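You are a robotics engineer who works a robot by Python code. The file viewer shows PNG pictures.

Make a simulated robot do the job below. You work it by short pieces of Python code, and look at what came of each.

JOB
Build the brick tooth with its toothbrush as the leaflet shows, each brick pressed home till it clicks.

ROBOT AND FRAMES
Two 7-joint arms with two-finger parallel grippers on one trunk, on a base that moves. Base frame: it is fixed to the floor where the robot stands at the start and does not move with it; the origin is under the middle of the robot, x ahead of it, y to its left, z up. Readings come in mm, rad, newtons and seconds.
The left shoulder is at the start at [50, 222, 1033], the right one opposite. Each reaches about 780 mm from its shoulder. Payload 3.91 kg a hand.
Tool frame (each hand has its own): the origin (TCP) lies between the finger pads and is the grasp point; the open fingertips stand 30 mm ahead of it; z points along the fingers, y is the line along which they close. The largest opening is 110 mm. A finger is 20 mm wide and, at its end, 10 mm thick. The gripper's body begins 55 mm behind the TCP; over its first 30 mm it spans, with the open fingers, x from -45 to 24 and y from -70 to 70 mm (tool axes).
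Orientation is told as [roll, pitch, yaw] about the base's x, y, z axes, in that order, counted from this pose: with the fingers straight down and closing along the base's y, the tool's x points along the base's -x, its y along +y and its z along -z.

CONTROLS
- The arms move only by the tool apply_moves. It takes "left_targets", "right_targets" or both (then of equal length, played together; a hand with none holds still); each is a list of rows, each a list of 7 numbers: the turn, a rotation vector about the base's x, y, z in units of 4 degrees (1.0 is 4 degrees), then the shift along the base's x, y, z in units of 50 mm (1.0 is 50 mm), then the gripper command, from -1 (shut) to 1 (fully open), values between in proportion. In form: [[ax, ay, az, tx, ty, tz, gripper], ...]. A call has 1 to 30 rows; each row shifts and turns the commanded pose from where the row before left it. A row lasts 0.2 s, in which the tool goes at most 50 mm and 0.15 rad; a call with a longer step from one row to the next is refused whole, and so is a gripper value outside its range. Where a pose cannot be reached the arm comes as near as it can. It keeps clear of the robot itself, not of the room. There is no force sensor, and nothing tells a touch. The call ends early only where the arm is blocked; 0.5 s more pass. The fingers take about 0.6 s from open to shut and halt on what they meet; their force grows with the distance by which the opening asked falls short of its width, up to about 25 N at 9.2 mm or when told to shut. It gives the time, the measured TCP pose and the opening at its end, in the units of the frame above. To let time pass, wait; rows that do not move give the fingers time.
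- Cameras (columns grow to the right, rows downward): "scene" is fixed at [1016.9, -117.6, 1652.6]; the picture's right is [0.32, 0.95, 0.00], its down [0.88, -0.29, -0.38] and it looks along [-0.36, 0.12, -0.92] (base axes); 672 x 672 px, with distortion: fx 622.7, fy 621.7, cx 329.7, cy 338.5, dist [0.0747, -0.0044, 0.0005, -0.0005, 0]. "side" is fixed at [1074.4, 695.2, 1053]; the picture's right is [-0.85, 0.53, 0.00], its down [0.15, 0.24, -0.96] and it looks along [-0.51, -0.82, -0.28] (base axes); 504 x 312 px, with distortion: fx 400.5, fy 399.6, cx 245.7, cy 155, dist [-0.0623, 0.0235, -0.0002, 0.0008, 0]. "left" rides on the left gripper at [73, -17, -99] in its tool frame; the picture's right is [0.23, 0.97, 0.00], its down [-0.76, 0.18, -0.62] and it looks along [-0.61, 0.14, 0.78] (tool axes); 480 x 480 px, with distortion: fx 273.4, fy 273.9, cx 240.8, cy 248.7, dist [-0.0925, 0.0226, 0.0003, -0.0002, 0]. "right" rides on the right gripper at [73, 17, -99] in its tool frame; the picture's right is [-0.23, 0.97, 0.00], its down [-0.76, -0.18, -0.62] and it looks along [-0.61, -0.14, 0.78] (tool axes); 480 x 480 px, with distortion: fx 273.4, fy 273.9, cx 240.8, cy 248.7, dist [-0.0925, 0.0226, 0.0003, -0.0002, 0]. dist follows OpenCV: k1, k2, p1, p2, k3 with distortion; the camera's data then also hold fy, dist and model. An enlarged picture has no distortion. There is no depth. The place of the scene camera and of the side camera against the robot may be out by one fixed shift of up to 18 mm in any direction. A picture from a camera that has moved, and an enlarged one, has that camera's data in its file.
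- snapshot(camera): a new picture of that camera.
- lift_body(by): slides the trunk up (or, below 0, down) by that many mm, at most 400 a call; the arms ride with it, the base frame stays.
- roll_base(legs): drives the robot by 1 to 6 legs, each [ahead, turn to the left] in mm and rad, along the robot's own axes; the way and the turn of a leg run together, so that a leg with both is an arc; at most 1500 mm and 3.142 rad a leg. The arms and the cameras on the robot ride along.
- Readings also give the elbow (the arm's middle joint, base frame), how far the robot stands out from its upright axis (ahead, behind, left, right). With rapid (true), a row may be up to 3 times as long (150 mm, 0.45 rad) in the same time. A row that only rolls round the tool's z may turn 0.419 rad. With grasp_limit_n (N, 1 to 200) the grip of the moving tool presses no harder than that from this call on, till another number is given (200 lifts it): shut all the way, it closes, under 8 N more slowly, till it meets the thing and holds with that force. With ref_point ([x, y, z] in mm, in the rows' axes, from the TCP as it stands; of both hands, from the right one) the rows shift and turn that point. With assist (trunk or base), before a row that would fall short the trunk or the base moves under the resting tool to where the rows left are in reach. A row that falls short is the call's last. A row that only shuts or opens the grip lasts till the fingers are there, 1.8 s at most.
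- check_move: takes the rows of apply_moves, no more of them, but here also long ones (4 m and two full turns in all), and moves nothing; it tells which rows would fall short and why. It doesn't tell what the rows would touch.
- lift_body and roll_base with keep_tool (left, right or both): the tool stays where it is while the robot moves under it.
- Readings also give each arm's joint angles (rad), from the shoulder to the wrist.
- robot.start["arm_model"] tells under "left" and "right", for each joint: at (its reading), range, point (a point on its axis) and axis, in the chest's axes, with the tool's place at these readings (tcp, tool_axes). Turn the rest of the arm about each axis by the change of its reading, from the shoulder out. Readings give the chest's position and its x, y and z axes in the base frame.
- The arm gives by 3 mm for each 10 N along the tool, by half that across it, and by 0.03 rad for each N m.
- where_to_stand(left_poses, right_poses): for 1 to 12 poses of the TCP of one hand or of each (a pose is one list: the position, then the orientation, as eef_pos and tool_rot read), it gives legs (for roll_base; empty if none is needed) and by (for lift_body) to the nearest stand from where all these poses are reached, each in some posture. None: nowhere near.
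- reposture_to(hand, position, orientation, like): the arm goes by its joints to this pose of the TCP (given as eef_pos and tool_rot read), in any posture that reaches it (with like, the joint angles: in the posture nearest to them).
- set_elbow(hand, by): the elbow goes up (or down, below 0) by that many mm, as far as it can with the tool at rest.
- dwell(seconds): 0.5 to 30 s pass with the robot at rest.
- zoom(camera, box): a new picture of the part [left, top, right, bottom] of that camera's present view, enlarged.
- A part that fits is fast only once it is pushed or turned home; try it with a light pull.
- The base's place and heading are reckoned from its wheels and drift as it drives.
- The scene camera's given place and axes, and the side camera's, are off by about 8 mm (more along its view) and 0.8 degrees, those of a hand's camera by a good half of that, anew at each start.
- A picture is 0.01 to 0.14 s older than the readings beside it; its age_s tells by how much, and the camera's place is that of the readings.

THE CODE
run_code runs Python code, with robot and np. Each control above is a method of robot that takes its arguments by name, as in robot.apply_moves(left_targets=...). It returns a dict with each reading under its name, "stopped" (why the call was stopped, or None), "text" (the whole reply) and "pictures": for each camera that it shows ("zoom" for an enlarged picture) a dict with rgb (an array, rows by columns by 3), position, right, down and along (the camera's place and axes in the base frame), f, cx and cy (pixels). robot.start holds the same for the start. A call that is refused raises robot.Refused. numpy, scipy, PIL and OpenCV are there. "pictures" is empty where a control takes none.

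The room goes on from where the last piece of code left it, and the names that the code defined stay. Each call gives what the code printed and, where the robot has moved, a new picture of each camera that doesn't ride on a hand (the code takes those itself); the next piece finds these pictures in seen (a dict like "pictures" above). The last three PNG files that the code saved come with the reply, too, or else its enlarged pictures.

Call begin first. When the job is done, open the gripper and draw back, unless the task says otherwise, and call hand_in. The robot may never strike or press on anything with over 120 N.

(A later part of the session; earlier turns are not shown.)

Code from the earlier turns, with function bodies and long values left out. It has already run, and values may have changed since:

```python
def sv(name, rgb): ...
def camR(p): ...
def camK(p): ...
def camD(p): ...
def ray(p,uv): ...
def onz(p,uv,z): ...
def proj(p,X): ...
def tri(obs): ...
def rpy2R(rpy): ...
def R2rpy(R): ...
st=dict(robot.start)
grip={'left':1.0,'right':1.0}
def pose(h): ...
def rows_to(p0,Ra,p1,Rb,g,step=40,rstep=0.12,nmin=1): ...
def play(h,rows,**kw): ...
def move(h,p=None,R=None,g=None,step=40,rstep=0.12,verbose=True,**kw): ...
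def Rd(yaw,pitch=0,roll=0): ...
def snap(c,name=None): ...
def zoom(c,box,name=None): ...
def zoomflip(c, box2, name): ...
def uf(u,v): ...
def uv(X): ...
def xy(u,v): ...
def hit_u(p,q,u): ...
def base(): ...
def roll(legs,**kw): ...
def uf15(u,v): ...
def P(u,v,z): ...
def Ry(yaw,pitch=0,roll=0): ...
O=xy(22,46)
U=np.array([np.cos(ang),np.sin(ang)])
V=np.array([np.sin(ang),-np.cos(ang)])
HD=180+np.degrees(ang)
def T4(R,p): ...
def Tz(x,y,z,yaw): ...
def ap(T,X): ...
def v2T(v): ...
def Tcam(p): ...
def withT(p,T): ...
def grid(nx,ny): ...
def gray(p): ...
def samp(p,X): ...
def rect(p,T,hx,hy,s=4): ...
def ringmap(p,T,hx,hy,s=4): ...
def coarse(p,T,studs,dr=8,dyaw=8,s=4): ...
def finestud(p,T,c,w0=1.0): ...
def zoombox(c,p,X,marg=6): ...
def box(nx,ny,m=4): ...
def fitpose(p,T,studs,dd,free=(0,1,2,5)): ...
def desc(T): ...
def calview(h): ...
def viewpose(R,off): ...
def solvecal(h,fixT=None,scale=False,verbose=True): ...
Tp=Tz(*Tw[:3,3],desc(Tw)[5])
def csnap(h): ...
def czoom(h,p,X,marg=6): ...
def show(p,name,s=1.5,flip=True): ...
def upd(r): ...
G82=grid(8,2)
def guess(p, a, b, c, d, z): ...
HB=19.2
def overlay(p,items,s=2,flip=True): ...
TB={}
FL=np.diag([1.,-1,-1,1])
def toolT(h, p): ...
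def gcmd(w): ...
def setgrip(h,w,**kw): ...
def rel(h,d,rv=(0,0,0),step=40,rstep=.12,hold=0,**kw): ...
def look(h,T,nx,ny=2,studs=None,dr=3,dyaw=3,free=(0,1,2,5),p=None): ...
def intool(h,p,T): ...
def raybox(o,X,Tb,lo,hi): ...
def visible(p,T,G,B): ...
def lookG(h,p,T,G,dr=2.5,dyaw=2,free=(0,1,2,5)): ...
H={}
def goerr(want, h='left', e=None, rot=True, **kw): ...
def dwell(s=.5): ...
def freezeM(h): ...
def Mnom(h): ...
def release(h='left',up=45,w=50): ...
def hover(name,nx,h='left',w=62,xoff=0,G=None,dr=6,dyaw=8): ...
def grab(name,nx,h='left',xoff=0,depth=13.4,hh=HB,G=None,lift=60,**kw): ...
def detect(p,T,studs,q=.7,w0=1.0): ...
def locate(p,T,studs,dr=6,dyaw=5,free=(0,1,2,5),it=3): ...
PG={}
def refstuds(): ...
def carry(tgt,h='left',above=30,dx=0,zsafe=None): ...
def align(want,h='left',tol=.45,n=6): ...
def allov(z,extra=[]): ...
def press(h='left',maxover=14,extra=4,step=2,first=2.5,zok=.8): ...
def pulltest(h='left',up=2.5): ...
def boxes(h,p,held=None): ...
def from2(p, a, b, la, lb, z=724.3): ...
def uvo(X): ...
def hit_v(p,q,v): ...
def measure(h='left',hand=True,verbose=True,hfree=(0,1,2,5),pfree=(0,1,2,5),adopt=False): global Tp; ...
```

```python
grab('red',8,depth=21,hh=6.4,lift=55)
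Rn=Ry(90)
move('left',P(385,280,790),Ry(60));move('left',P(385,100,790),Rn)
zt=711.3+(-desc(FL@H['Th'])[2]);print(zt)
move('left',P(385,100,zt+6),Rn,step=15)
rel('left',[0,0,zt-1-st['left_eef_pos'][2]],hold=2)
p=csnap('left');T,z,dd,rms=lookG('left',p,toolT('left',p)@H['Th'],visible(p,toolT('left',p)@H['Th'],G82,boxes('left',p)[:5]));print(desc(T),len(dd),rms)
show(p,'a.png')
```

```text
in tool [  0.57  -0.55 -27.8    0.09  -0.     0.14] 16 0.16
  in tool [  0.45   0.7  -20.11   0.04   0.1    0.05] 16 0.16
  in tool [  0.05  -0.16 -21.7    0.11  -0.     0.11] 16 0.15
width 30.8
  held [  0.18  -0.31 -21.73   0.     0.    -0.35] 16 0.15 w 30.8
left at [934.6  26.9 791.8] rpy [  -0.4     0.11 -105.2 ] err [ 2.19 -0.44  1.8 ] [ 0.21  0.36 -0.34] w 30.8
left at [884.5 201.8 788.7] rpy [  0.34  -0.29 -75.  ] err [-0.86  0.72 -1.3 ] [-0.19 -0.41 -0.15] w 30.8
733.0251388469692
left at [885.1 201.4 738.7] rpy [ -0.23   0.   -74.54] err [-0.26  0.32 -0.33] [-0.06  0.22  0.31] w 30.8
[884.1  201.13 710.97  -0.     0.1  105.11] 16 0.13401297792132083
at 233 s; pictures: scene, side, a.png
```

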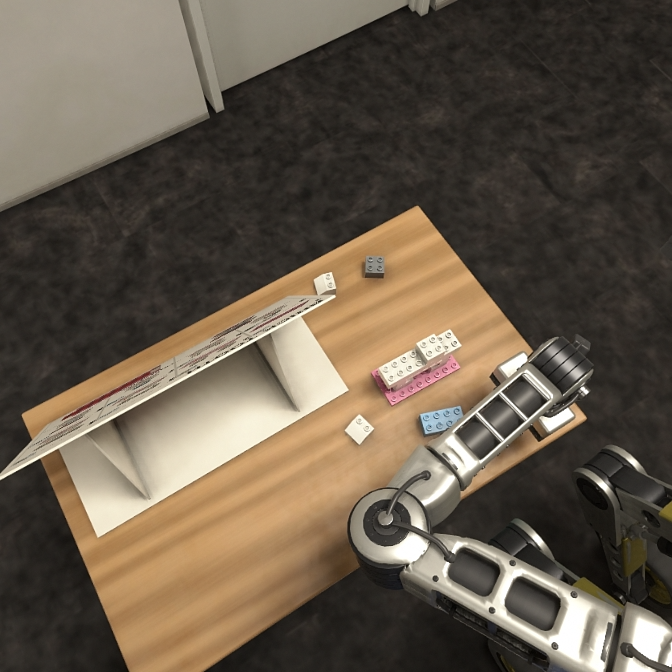

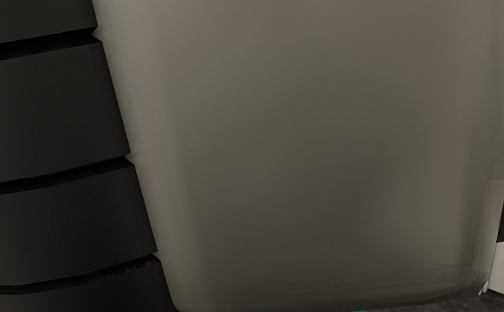

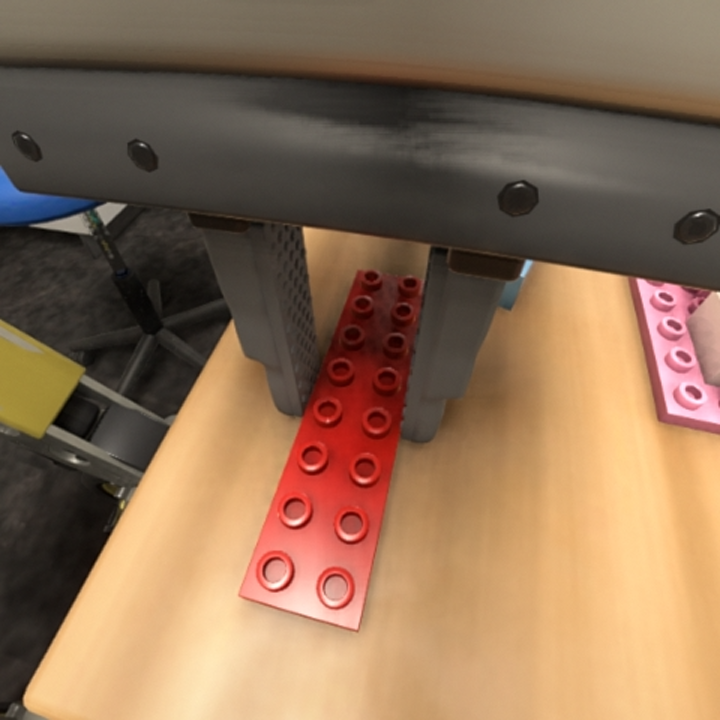

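```python
setgrip('left',50); rel('left',[0,0,60],step=20); TB['red']=T
b,th=base()
move('left',P(380,150,900),Ry(45)); move('left',P(345,220,1000),Ry(10))
print(st['stands out'],st['left_elbow'],st['right_elbow'])
roll([(-50,0)])
b,th=base(); roll([(0,-90-th)])
b,th=base(); roll([(-335-b[1],0)])
b,th=base(); roll([(0,-180-th)])
p=csnap('left');show(p,'a.png')
p2=snap('right');show(p2,'b.png')
```

```text
width 49.9
left at [892.4 148.8 899.2] rpy [  -0.17    0.29 -119.86] err [-1.2  -2.71 -0.8 ] [ 0.33  0.01 -0.01] w 49.9
left at [878.3  76.9 999.4] rpy [  -0.23    0.11 -154.81] err [ 0.18  2.1  -0.6 ] [ 0.26 -0.01  0.04] w 49.9
[438.0, 293.0, 485.0, 507.0] [1087.9, -105.0, 1108.9] [800.5, 708.9, 1074.5]
base (array([770.15,   4.63]), np.float64(-175.00522484149968))
base (array([765.94,   1.42]), np.float64(-90.26476694165092))
base (array([ 768.45, -331.19]), np.float64(-90.6658373982425))
base (array([ 767.5 , -331.86]), np.float64(-178.2137884942323))
at 249 s; pictures: scene, side, a.png, b.png
```

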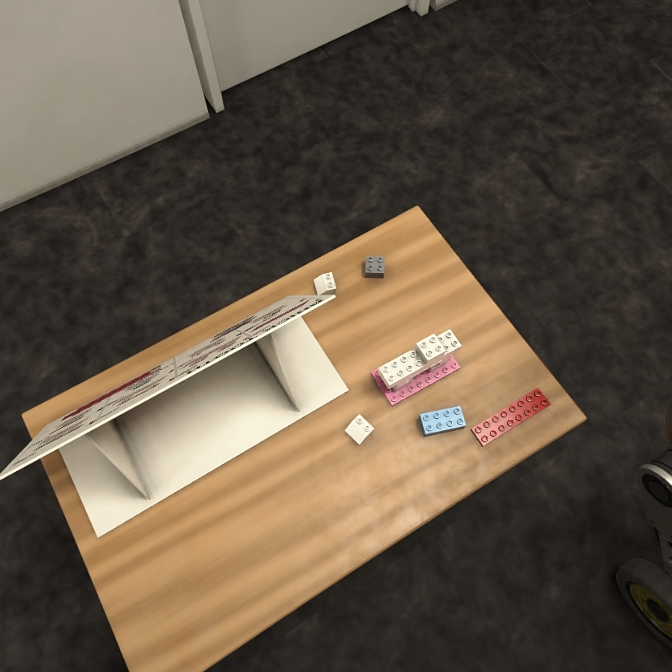

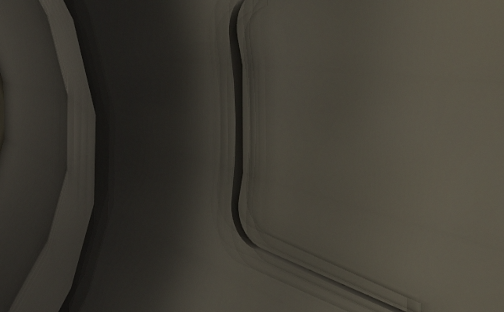

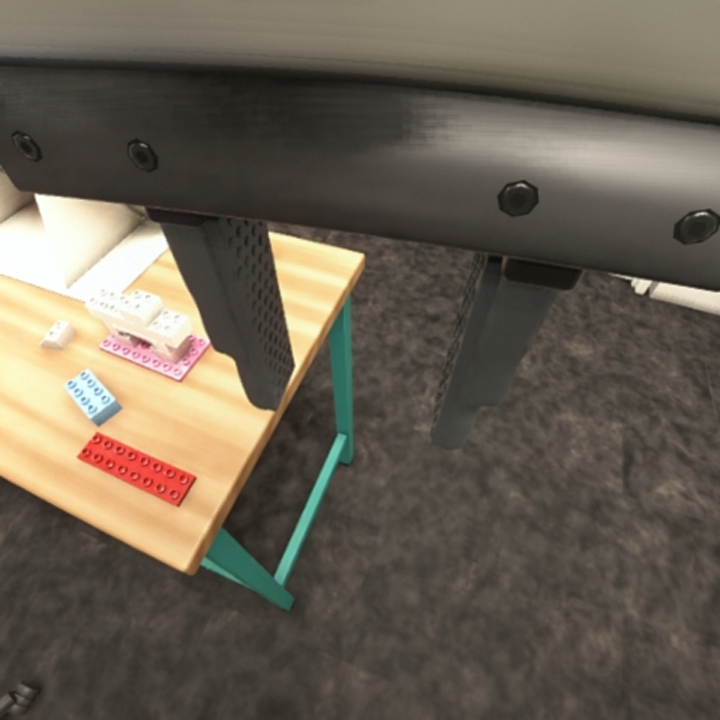

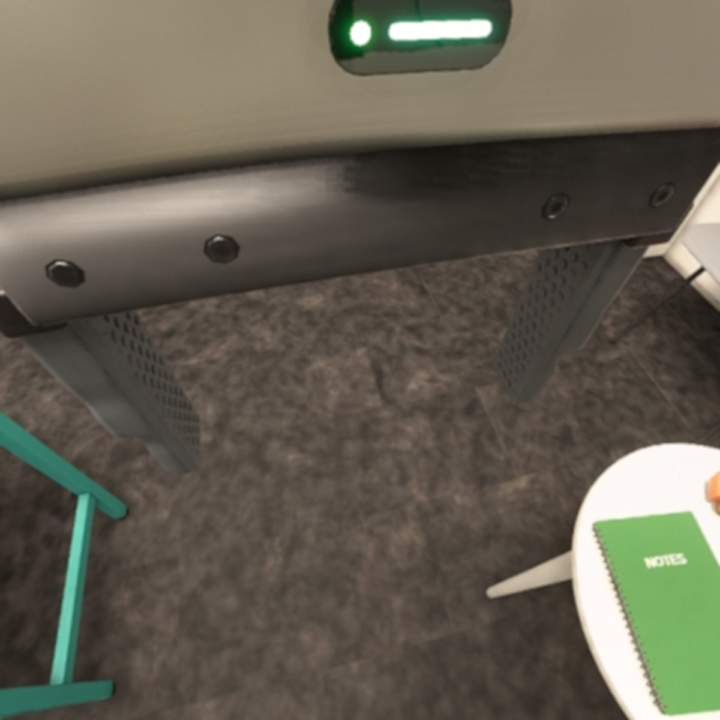

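```python
c1=onz(p,uf15(192,569),701);c0=onz(p,uf15(365,254),701);print(uv(c0),uv(c1),'round table edge',uv(onz(p2,uf15(572,560),540)))
e=c1-c0;ang=np.arctan2(e[1],e[0])
Pold={k:np.r_[uv(T[:3,3]),T[2,3],desc(T)[5]-HD] for k,T in list(TB.items())+[('plate',Tp)]}
def setframe(c0,a):
    global O,ang,U,V,HD
    O=np.array(c0[:2]);ang=a;U=np.array([np.cos(a),np.sin(a)]);V=np.array([np.sin(a),-np.cos(a)]);HD=180+np.degrees(a)
setframe(c1[:2]-448*np.array([np.cos(ang),np.sin(ang)]),ang)
b,th=base();print(b,th)
want=np.degrees(np.arctan2(-(-335-b[1]),60-b[0]));d=(want-th+180)%360-180;print(d)
roll([(0,d),(b[0]-60,0)])
b,th=base(); roll([(0,(-90-th+180)%360-180)])
p=csnap('left');show(p,'a.png')
```

```text
[-5.77 -4.82] [444.93  -9.61] round table edge [ 435.55 -778.87]
[ 773.97 -318.81] -178.8225139125811
-2.4767145340867955
base (array([  68.27, -337.68]), np.float64(-180.59868307748664))
base (array([  66.71, -336.56]), np.float64(-91.10267547805205))
at 258 s; pictures: scene, side, a.png
```

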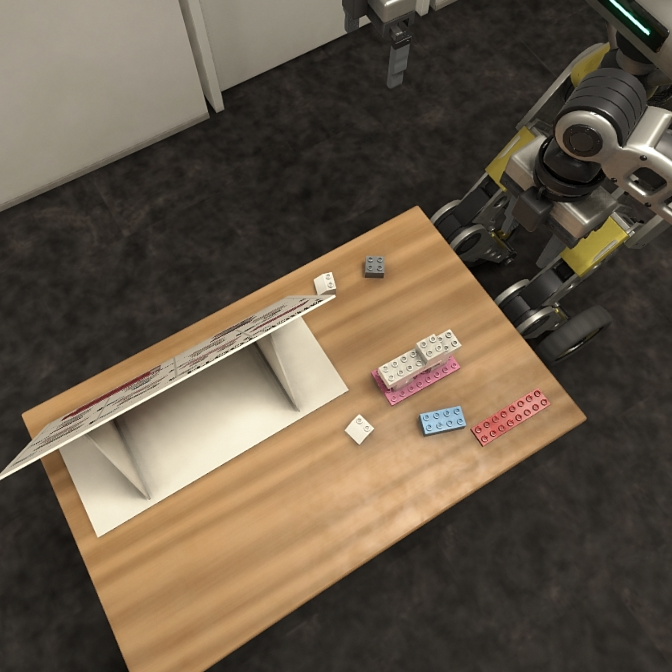

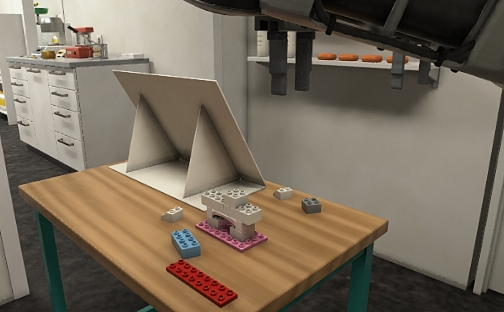

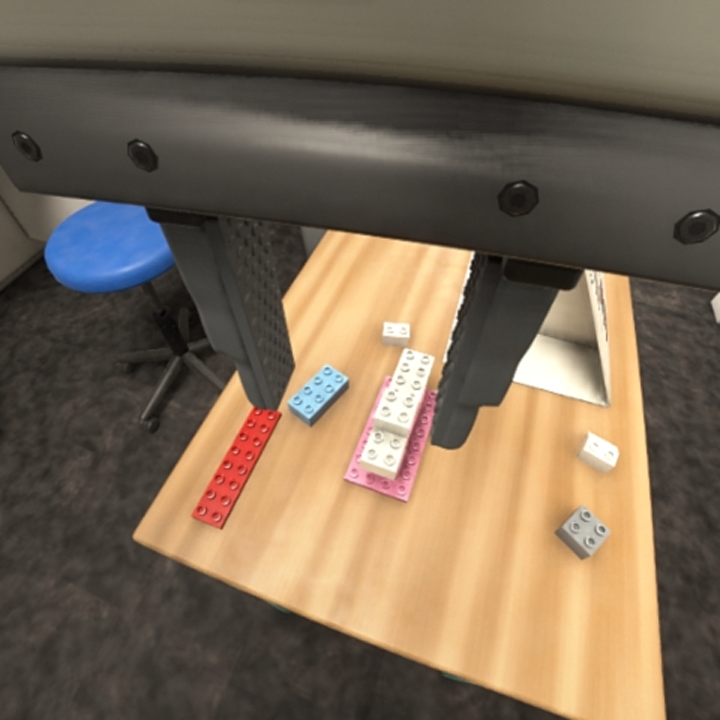

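```python
print('corner',uv(onz(p,uf15(133,538),701)))
roll([(50,0)])
def frommap(n): a=Pold[n];return Tz(*xy(a[0],a[1]),a[2],a[3]+HD)
grip['left']=gcmd(100)
move('left',P(250,110,890),Ry(90))
p=csnap('left')
Tp=frommap('plate')
im=overlay(p,[(Tp,8,4,6.4,(0,255,0))]+[(frommap(n),nx,2,HB,(255,0,0)) for n,nx in[('grey',2),('slopeA',2),('slopeB',2),('blue',4),('red',8)]],s=1.5)
sv('a.png',im)
```

```text
corner [437.42   9.67]
base (array([  68.33, -286.33]), np.float64(-91.04537969853898))
left at [753.5 164.2 890.8] rpy [ -0.11   0.11 -74.03] err [-0.38  1.29  0.8 ] [0.08 0.14 0.22] w 100.0
at 260 s; pictures: scene, side, a.png
```

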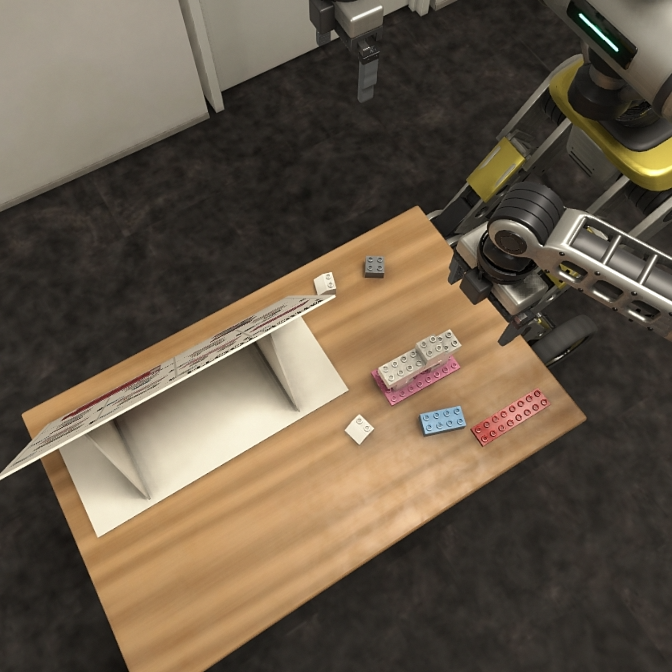

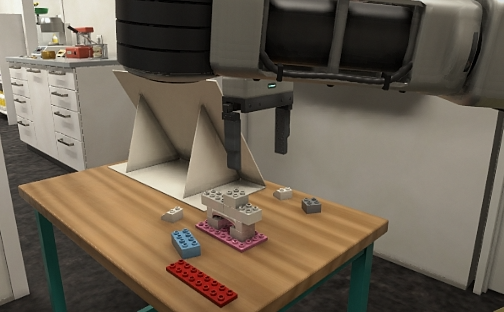

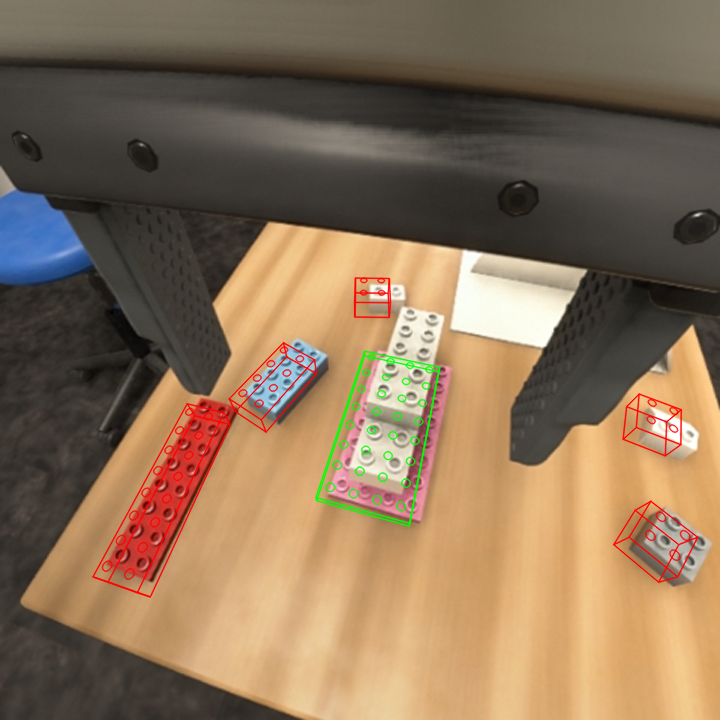

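```python
Tmap=Tp.copy()
Tp=from2(p,(342,484),(410,502),(56,-24),(56,24),711.2);print(desc(Tp),desc(Tmap))
G=visible(p,Tp,refstuds(),boxes('left',p))
T,z,dd,rms=lookG('left',p,Tp,G,5,4);print(desc(T),len(dd),len(G),rms)
assert rms<.5 and len(dd)>12
Tp=T;Dm=Tp@np.linalg.inv(Tmap);Dm[2,3]=0
for n in('grey','slopeA','slopeB','blue','red'): TB[n]=Dm@frommap(n)
setframe(ap(Dm,[*O,0]),ang+np.radians(desc(Dm)[5]));print(base())
for n in('grey','slopeA','slopeB','blue','red'): print(n,desc(TB[n])[[0,1,2,5]],uv(TB[n][:3,3]))
grip['left']=gcmd(58)
move('left',P(100,120,860),Ry(65))
hover('grey',2,w=58)
print(uv(st['left_elbow']),st['left_elbow'][2],st['left_joint angles'])
show(H['p'],'a.png')
```

```text
len 46.26363546248655 48.0
[765.31  87.47 711.2    0.     0.   104.09] [769.99  93.07 711.42   0.     0.   104.1 ]
[763.13  86.92 710.44   0.     0.   102.45] 23 23 0.3862541311811526
(array([  63.07, -285.12]), np.float64(-89.40027758598607))
grey [572.02  84.15 724.3   70.3 ] [ 60.52 137.67]
slopeA [580.32  -5.1  724.3   90.85] [ 46.8  226.25]
slopeB [829.43 -25.59 724.3  116.77] [283.4  306.87]
blue [853.67  96.83 724.3   84.7 ] [336.76 194.05]
red [876.25 199.87 710.97 104.07] [383.79  99.63]
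left at [603.8 109.6 860.3] rpy [   0.34    0.   -101.24] err [-2.2  -1.31  0.3 ] [-0.07 -0.34 -0.36] w 57.8
left at [573.9  86.4 785.8] rpy [  -0.06    0.11 -109.61] err [1.88 2.25 1.5 ] [0.13 0.02 0.1 ] w 57.8
grey [570.85  83.48 724.12   0.     0.    70.56] 4 / 4 0.07 in tool [ -4.65   1.48 -61.05  -0.17   0.06   0.19]
[335.64  52.23] 1007.6 [1.478, 0.232, -1.665, 1.583, -1.66, 1.456, -2.381]
at 262 s; pictures: scene, side, a.png
```

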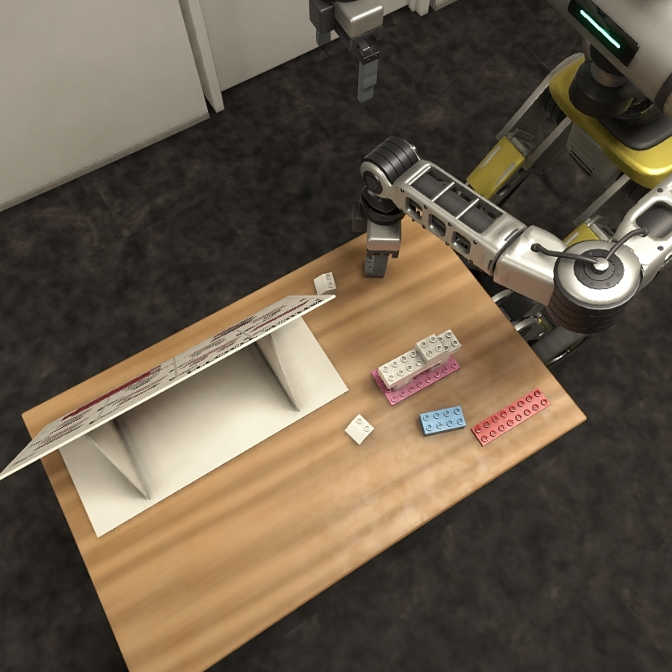

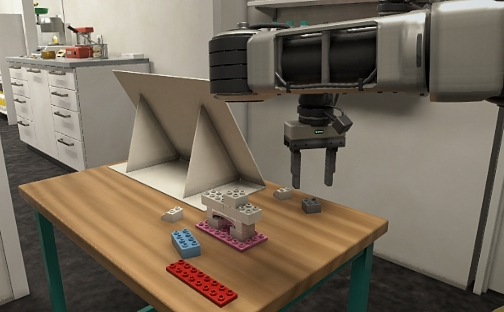

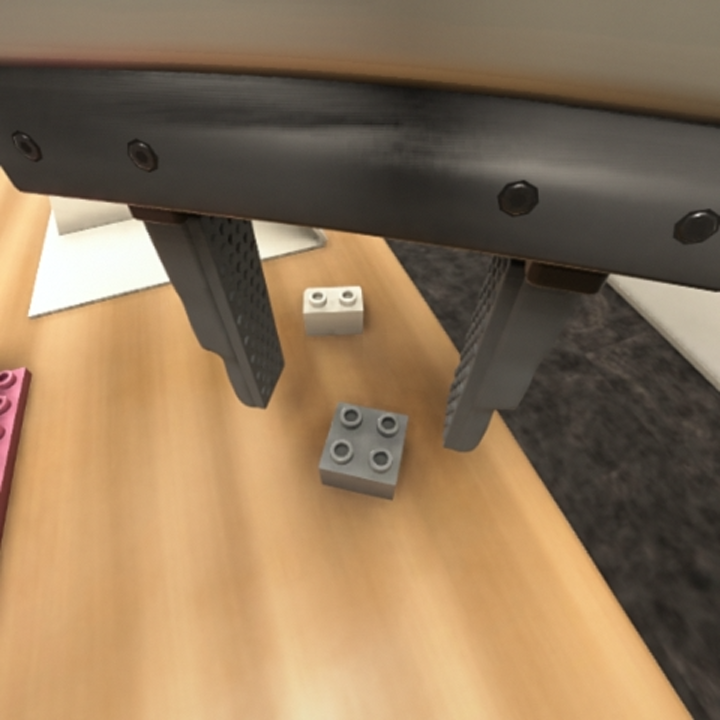

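```python
def align(want,h='left',tol=.45,n=8,gain=.8):
    for i in range(n+1):
        d=desc(H['e']);r=d[:3]-want
        if np.abs(r[:2]).max()<tol and abs(r[2])<1.2 and np.abs(d[3:]).max()<.5: return True
        if i==n: return False
        assert H['ok']
        w=np.array(want,float)
        if np.abs(r).max()<2: w=d[:3]-gain*r
        goerr(w,h,hold=2,step=10,rot=np.abs(d[3:]).max()>.35); measure(h,hand=False)
grab('grey',2,depth=12,lift=125)
carry(Tz(-16,0,4*HB,0),above=34,dx=-3)
print(align([-2,0,26],tol=.8))
print(align([-1.5,0,8],tol=.7))
measure()
show(H['p'],'a.png')
```

```text
in tool [  0.94   1.19 -19.63  -0.1    0.18   0.22] 4 0.1
  in tool [  0.31   1.42 -12.08   0.2   -0.35  -0.12] 4 0.22
  in tool [ -0.66  -0.75 -12.26   0.16  -0.29  -0.1 ] 4 0.15
width 30.4
  held [ -0.59  -0.45 -11.99   0.     0.    -0.03] 4 0.37 w 30.4
left at [765.6  68.4 833.9] rpy [ -0.17  -0.17 -77.64] err [-1.06 -0.44  0.67] [-0.2   0.13 -0.12] w 30.4
err [-2.01  1.69 33.48  0.21 -0.05 -0.07] | seen [-1.96  1.72 33.59 -0.2 ] 4 0.66 | plate [763.18  86.93 711.4  102.4 ] 15 / 15 0.45 | z 833.9
err [-1.3   0.35 26.11  0.13  0.13 -0.24] | seen [-1.3   0.35 26.11 -0.24] 0 0 | plate [764.91  85.43 710.72 102.6 ] 15 / 15 0.47 | z 825.2
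True
err [-2.19  0.71  7.99  0.25  0.02 -0.09] | seen [-2.19  0.71  7.99 -0.09] 0 0 | plate [763.03  86.59 711.56 102.32] 14 / 14 0.32 | z 808.1
err [-1.73 -0.57  8.14  0.14  0.1  -0.19] | seen [-1.73 -0.57  8.14 -0.19] 0 0 | plate [763.08  86.49 711.15 102.53] 14 / 14 0.47 | z 808.3
True
err [-1.74 -0.57  8.15  0.14  0.1  -0.2 ] | seen [-1.65 -0.53  8.33 -0.35] 4 0.65 | plate [763.08  86.5  711.14 102.54] 14 / 14 0.47 | z 808.3
at 272 s; pictures: scene, side, a.png
```

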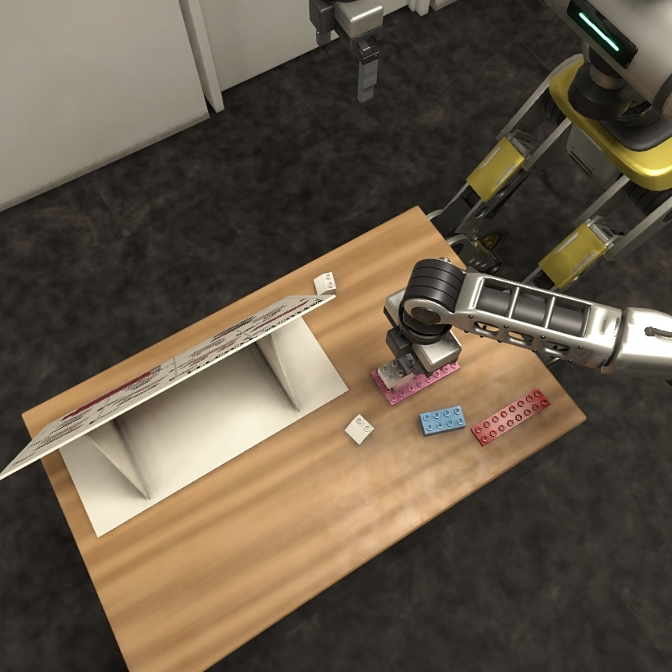

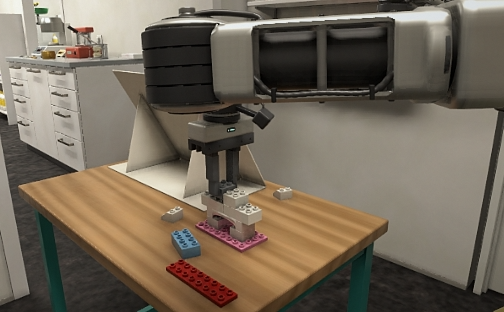

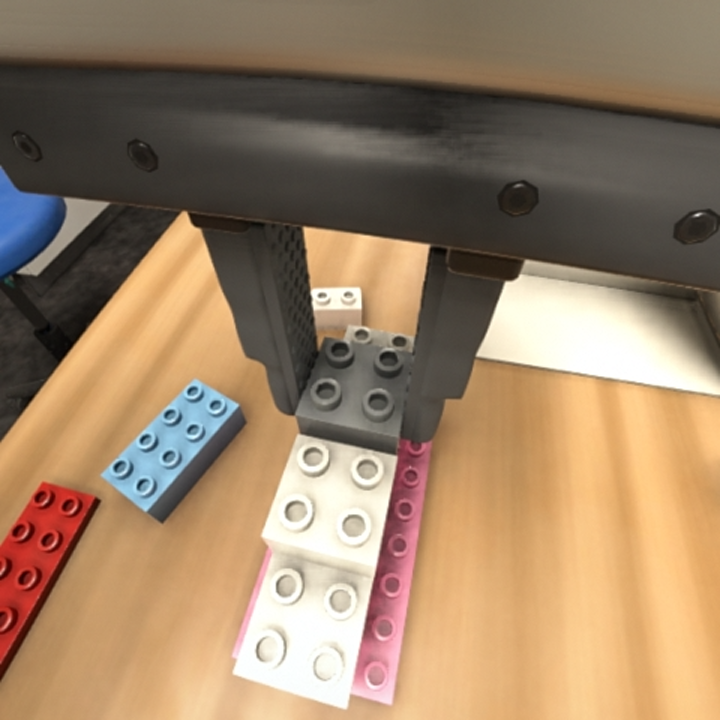

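```python
T,dd,rms=locate(H['zp'],Tp,H['Gp'],0,free=range(6));print(desc(T),rms)
for k,q,f in dd: print(H['Gp'][k],f[0]-H['Gp'][k][:2])
print(desc(np.linalg.inv(T@H['tgt'])@H['Tb2']))
z=zoom('side',[180,150,300,260],'a.png')
```

```text
[763.24  86.53 711.42  -0.28   0.03 102.46] 0.10159585409369537
[-24.  24.   0.] [-0.01 -0.  ]
[-8. 24.  0.] [-0.03  0.01]
[ 8. 24.  0.] [-0.01  0.01]
[24. 24.  0.] [ 0.01 -0.  ]
[40. 24.  0.] [0.01 0.  ]
[56. 24.  0.] [-0.01 -0.  ]
[40.  -8.  57.6] [ 0.04 -0.05]
[40.   8.  57.6] [ 0.03 -0.  ]
[56.  -8.  57.6] [ 0.01 -0.  ]
[56.   8.  57.6] [-0.03  0.01]
[ 8.  -8.  76.8] [0.01 0.  ]
[ 8.   8.  76.8] [0.02 0.01]
[24.  -8.  76.8] [-0.03  0.01]
[24.   8.  76.8] [-0.01  0.  ]
[-1.7  -0.8   8.04  0.41  0.07 -0.27]
at 272 s; pictures: a.png
```

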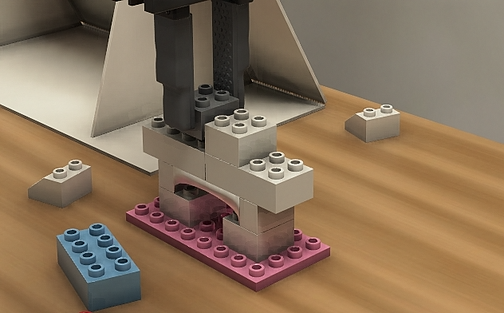

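```python
_measure=measure
def measure(h='left',**kw):
    kw.setdefault('pfree',range(6)); return _measure(h,**kw)
measure(adopt=True)
if align([-0.2,0,7.5],tol=.4):
    if press(first=2.5,maxover=14): print(pulltest())
sv('b.png',overlay(H['zb'],[(Tp@H['tgt'],2,2,HB,(255,0,0))]))
```

```text
err [-1.69 -0.8   8.06  0.41  0.07 -0.26] | seen [-1.69 -0.8   8.06 -0.26] 4 0.65 | plate [763.24  86.53 711.42 102.45] 14 / 14 0.1 | z 808.3
err [-0.42 -0.28  8.01 -0.29 -0.09  0.24] | seen [-0.42 -0.28  8.01  0.24] 0 0 | plate [765.15  87.61 711.23 102.42] 14 / 14 0.09 | z 808.2
err [-0.46 -0.36  4.87 -0.28 -0.15  0.24] | seen [-0.5  -0.37  4.8   0.24] 4 0.52 | plate [763.09  85.92 711.86 102.37] 14 / 14 0.09 | z 806.1
err [-0.01 -0.13  3.67 -0.29 -0.08  0.02] | seen [-0.03 -0.14  3.64  0.05] 4 0.66 | plate [764.78  86.22 711.33 102.61] 15 / 15 0.07 | z 803.7
err [ 0.01 -0.1   3.53 -0.29 -0.04  0.  ] | seen [-0.05 -0.11  3.43  0.03] 4 0.62 | plate [764.84  86.22 711.13 102.63] 16 / 16 0.09 | z 803.4
err [ 0.05 -0.04  3.21 -0.38  0.06  0.07] | seen [ 0.03 -0.05  3.16  0.12] 4 0.61 | plate [763.77  85.53 711.43 102.55] 16 / 16 0.08 | z 802.0
err [ 0.05 -0.04  2.93 -0.4   0.11  0.09] | seen [ 0.01 -0.07  2.86  0.12] 4 0.64 | plate [763.67  85.55 711.6  102.59] 16 / 16 0.09 | z 801.8
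err [ 0.01 -0.07  0.3  -0.28  0.01  0.01] | seen [-0.01 -0.09  0.28  0.05] 4 0.64 | plate [763.03  86.59 710.81 102.55] 16 / 16 0.09 | z 800.0
err [ 0.05 -0.09  0.31 -0.25  0.05  0.04] | seen [ 0.03 -0.11  0.28  0.08] 4 0.64 | plate [762.94  86.6  710.75 102.53] 16 / 16 0.1 | z 800.0
home True over 8.802103106821164
err [ 0.   -0.09  0.36 -0.25 -0.03  0.02] | seen [-0.02 -0.1   0.34  0.07] 4 0.66 | plate [762.91  86.58 710.76 102.54] 16 / 16 0.09 | z 800.0
err [-0.02 -0.12  0.26 -0.23 -0.05  0.03] | seen [-0.03 -0.12  0.24  0.08] 4 0.63 | plate [762.79  87.85 714.73 102.62] 16 / 16 0.09 | z 801.7
pull: plate rose 3.9698435768857507 gap 0.23770104692187033
err [-0.01 -0.1   0.33 -0.25 -0.09  0.  ] | seen [-0.04 -0.11  0.29  0.06] 4 0.67 | plate [763.86  85.99 712.04 102.74] 16 / 16 0.09 | z 800.3
True
at 279 s; pictures: scene, side, b.png
```

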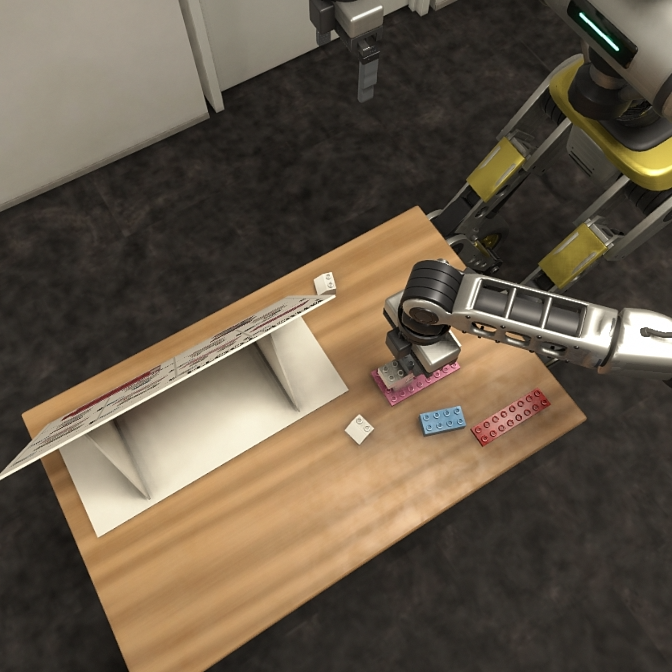

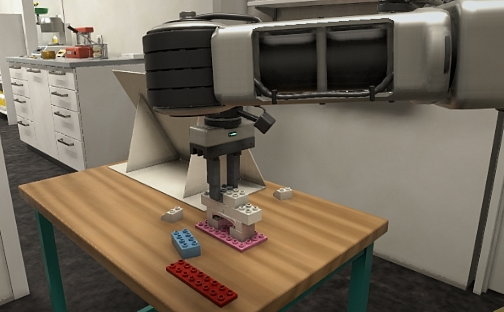

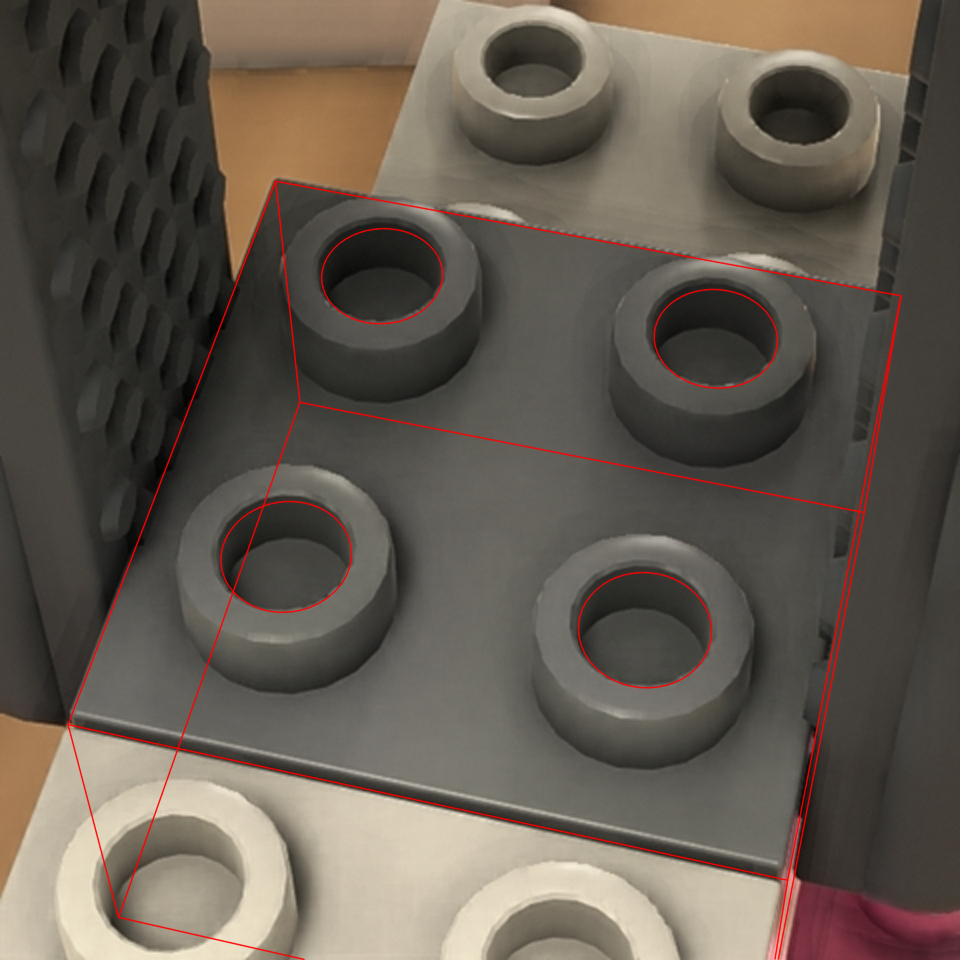

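```python
release(up=55)
grip['left']=gcmd(100)
move('left',P(100,150,860),Ry(80))
move('left',P(60,165,810),Ry(77))
A5=csnap('left');show(A5,'a.png')
GS=np.array([[8.,-8,0],[8,8,0]])
T,z,dd,rms=lookG('left',A5,TB['slopeA'],GS,5,6);print(desc(T),uv(T[:3,3]),len(dd),rms);TB['slopeA']=T
sv('b.png',overlay(z,[(T,2,2,HB,(255,0,0))]))
```

```text
width 50.5
left at [612.6  81.1 863.2] rpy [ -0.11   0.23 -85.77] err [-0.71 -0.72  3.2 ] [0.22 0.13 0.11] w 100.1
left at [578.9  56.4 807.9] rpy [  0.17  -0.29 -89.15] err [ 0.72 -1.12 -2.1 ] [-0.28 -0.18 -0.27] w 100.1
[577.85  -6.99 725.08   0.     0.    86.91] [ 43.96 227.48] 2 7.506097724564702e-11
at 283 s; pictures: scene, side, a.png, b.png
```

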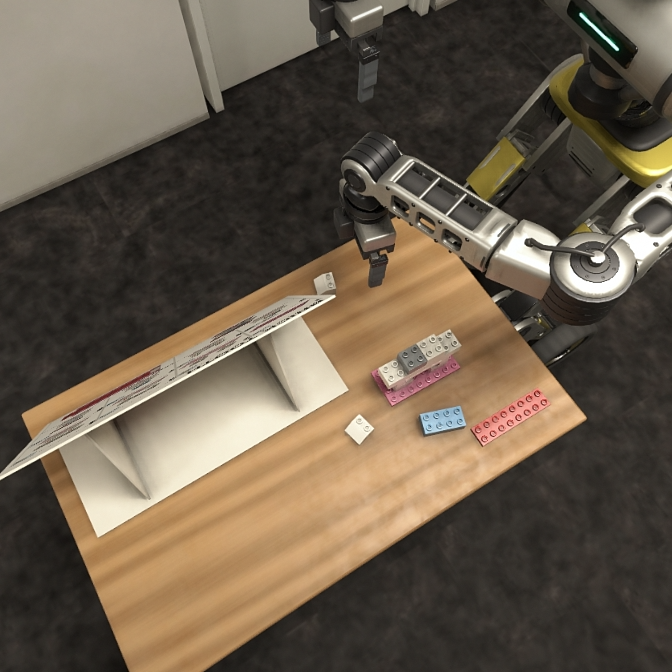

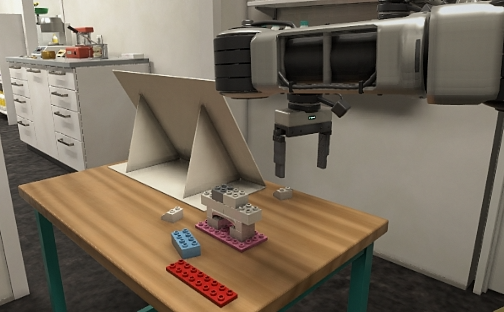

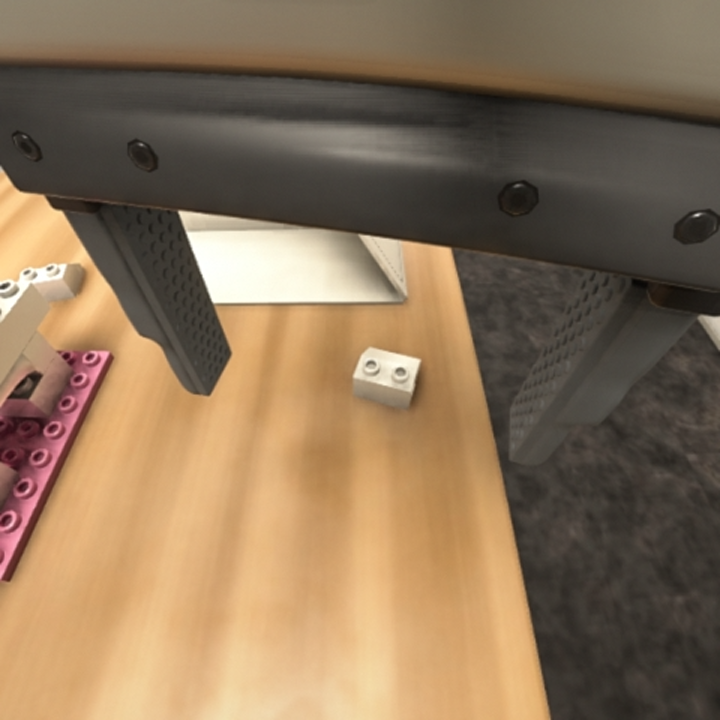

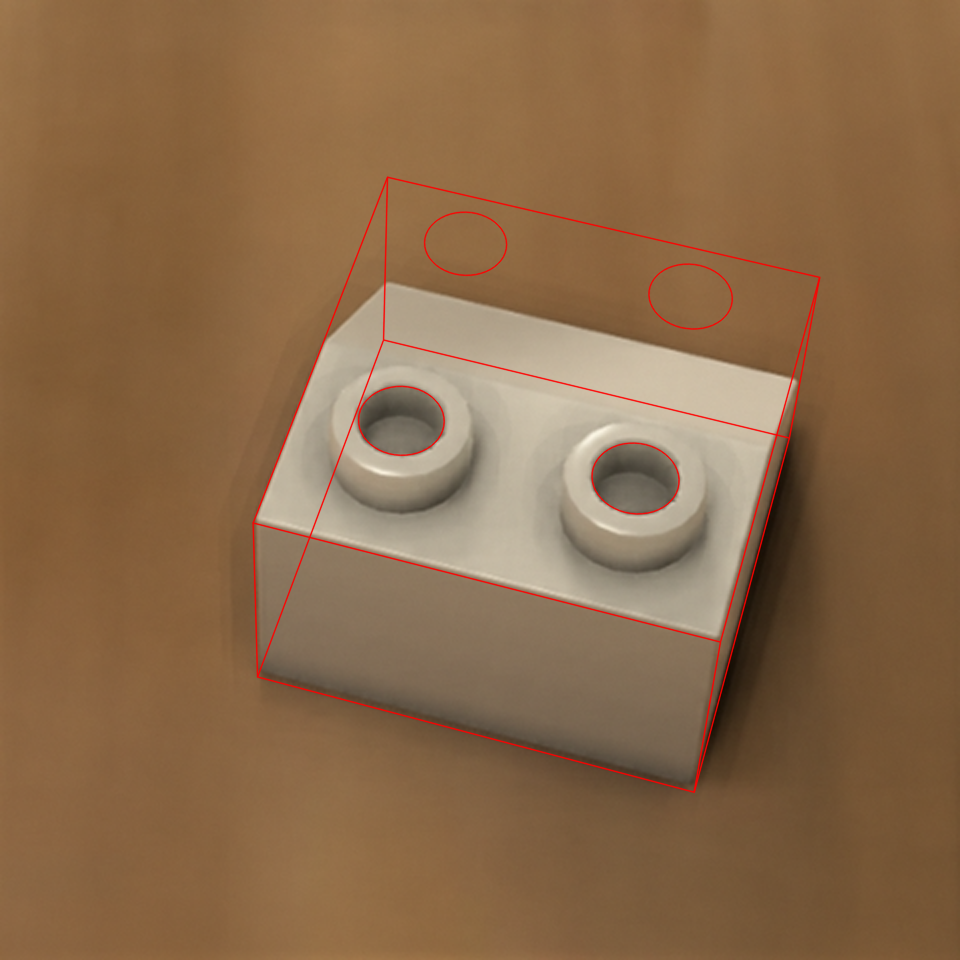

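```python
for q in[(404,302),(215,304)]: print('base edge',uv(onz(A5,uf15(*q),701)))
def hitv(p,q,v):
    d=ray(p,q)[0];o=np.array(p['position']);t=(v-uv(o)[1])/(d[:2]@V);X=o+t*d;return np.r_[uv(X),X[2]]
v0=uv(onz(A5,uf15(404,302),701))[1]
for q in[(406,297),(380,268),(359,235)]: print('edge',hitv(A5,uf15(*q),v0))
Tt=TB['slopeA']@Tz(5,0,12,0)@FL
print([uv(ap(Tt,[x,y,-55])).round() for x in(-45,-24) for y in(-70,70)],uv(Tt[:3,3]))
print(uv(st['left_elbow']),st['left_elbow'][2])
zoom('scene',[290,100,450,260],'a.png')
```

```text
base edge [ 29.44 292.6 ]
base edge [159.7  291.49]
edge [ 28.47 292.6  705.74]
edge [ 46.94 292.6  731.01]
edge [ 60.05 292.6  755.92]
[array([-35., 245.]), array([ 99., 286.]), array([-29., 225.]), array([105., 266.])] [ 45.43 222.71]
[327.61  56.7 ] 1013.7
at 283 s; pictures: a.png
```

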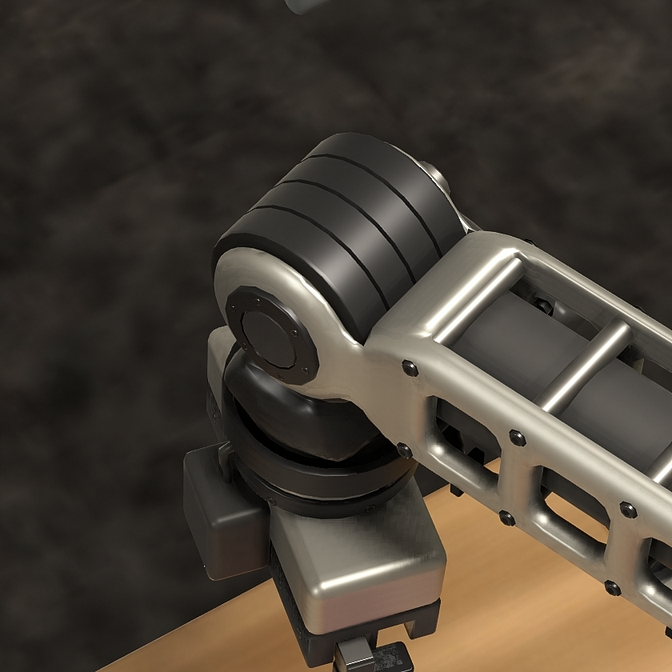

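```python
grip['left']=gcmd(54)
hover('slopeA',2,xoff=5,G=GS,w=54,dr=4,dyaw=4)
grab('slopeA',2,xoff=5,G=GS,depth=11,lift=40)
PG['slopeA']=GS
move('left',P(70,170,870),Ry(85))
carry(Tz(-48,0,4*HB,0),above=34,dx=-3)
measure(adopt=True)
show(H['p'],'a.png');sv('b.png',overlay(H['zb'],[(H['Tb2'],2,2,HB,(255,0,0))]))
print(uv(st['left_elbow']),st['left_elbow'][2])
```

```text
left at [577.5  -1.7 785.4] rpy [ -0.34   0.34 -92.7 ] err [-0.62  0.3   0.32] [0.36 0.33 0.39] w 53.9
slopeA [577.72  -8.2  723.25   0.     0.    86.87] 2 / 2 0.0 in tool [ -6.65  -1.4  -61.43  -0.21   0.33  -0.38]
  in tool [ -5.15   0.54 -18.32   0.11  -0.24   0.31] 2 0.0
  in tool [ -5.39   0.6  -10.97   0.07  -0.29   0.34] 2 0.0
width 31.0
  held [ -5.48  -0.46 -10.63   0.     0.     0.05] 2 0.0 w 31.0
left at [590.4  55.1 869.9] rpy [  0.23   0.34 -80.56] err [ 1.3  -0.01 -0.1 ] [ 0.38 -0.17  0.33] w 31.0
left at [771.9  39.8 833.8] rpy [  0.23  -0.29 -77.12] err [-1.05 -1.4   0.4 ] [-0.37 -0.05  0.19] w 31.0
err [-4.24  1.32 34.43  0.13  0.28  0.09] | seen [-4.29  1.3  34.33  0.08] 2 0.0 | plate [765.25  86.21 712.16 102.7 ] 14 / 14 0.11 | z 833.8
err [-4.31  1.3  34.31  0.13  0.28  0.09] | seen [-4.31  1.3  34.31  0.09] 2 0.0 | plate [765.27  86.21 712.16 102.69] 14 / 14 0.11 | z 833.8
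[440.34  15.55] 1028.8
at 290 s; pictures: scene, side, a.png, b.png
```

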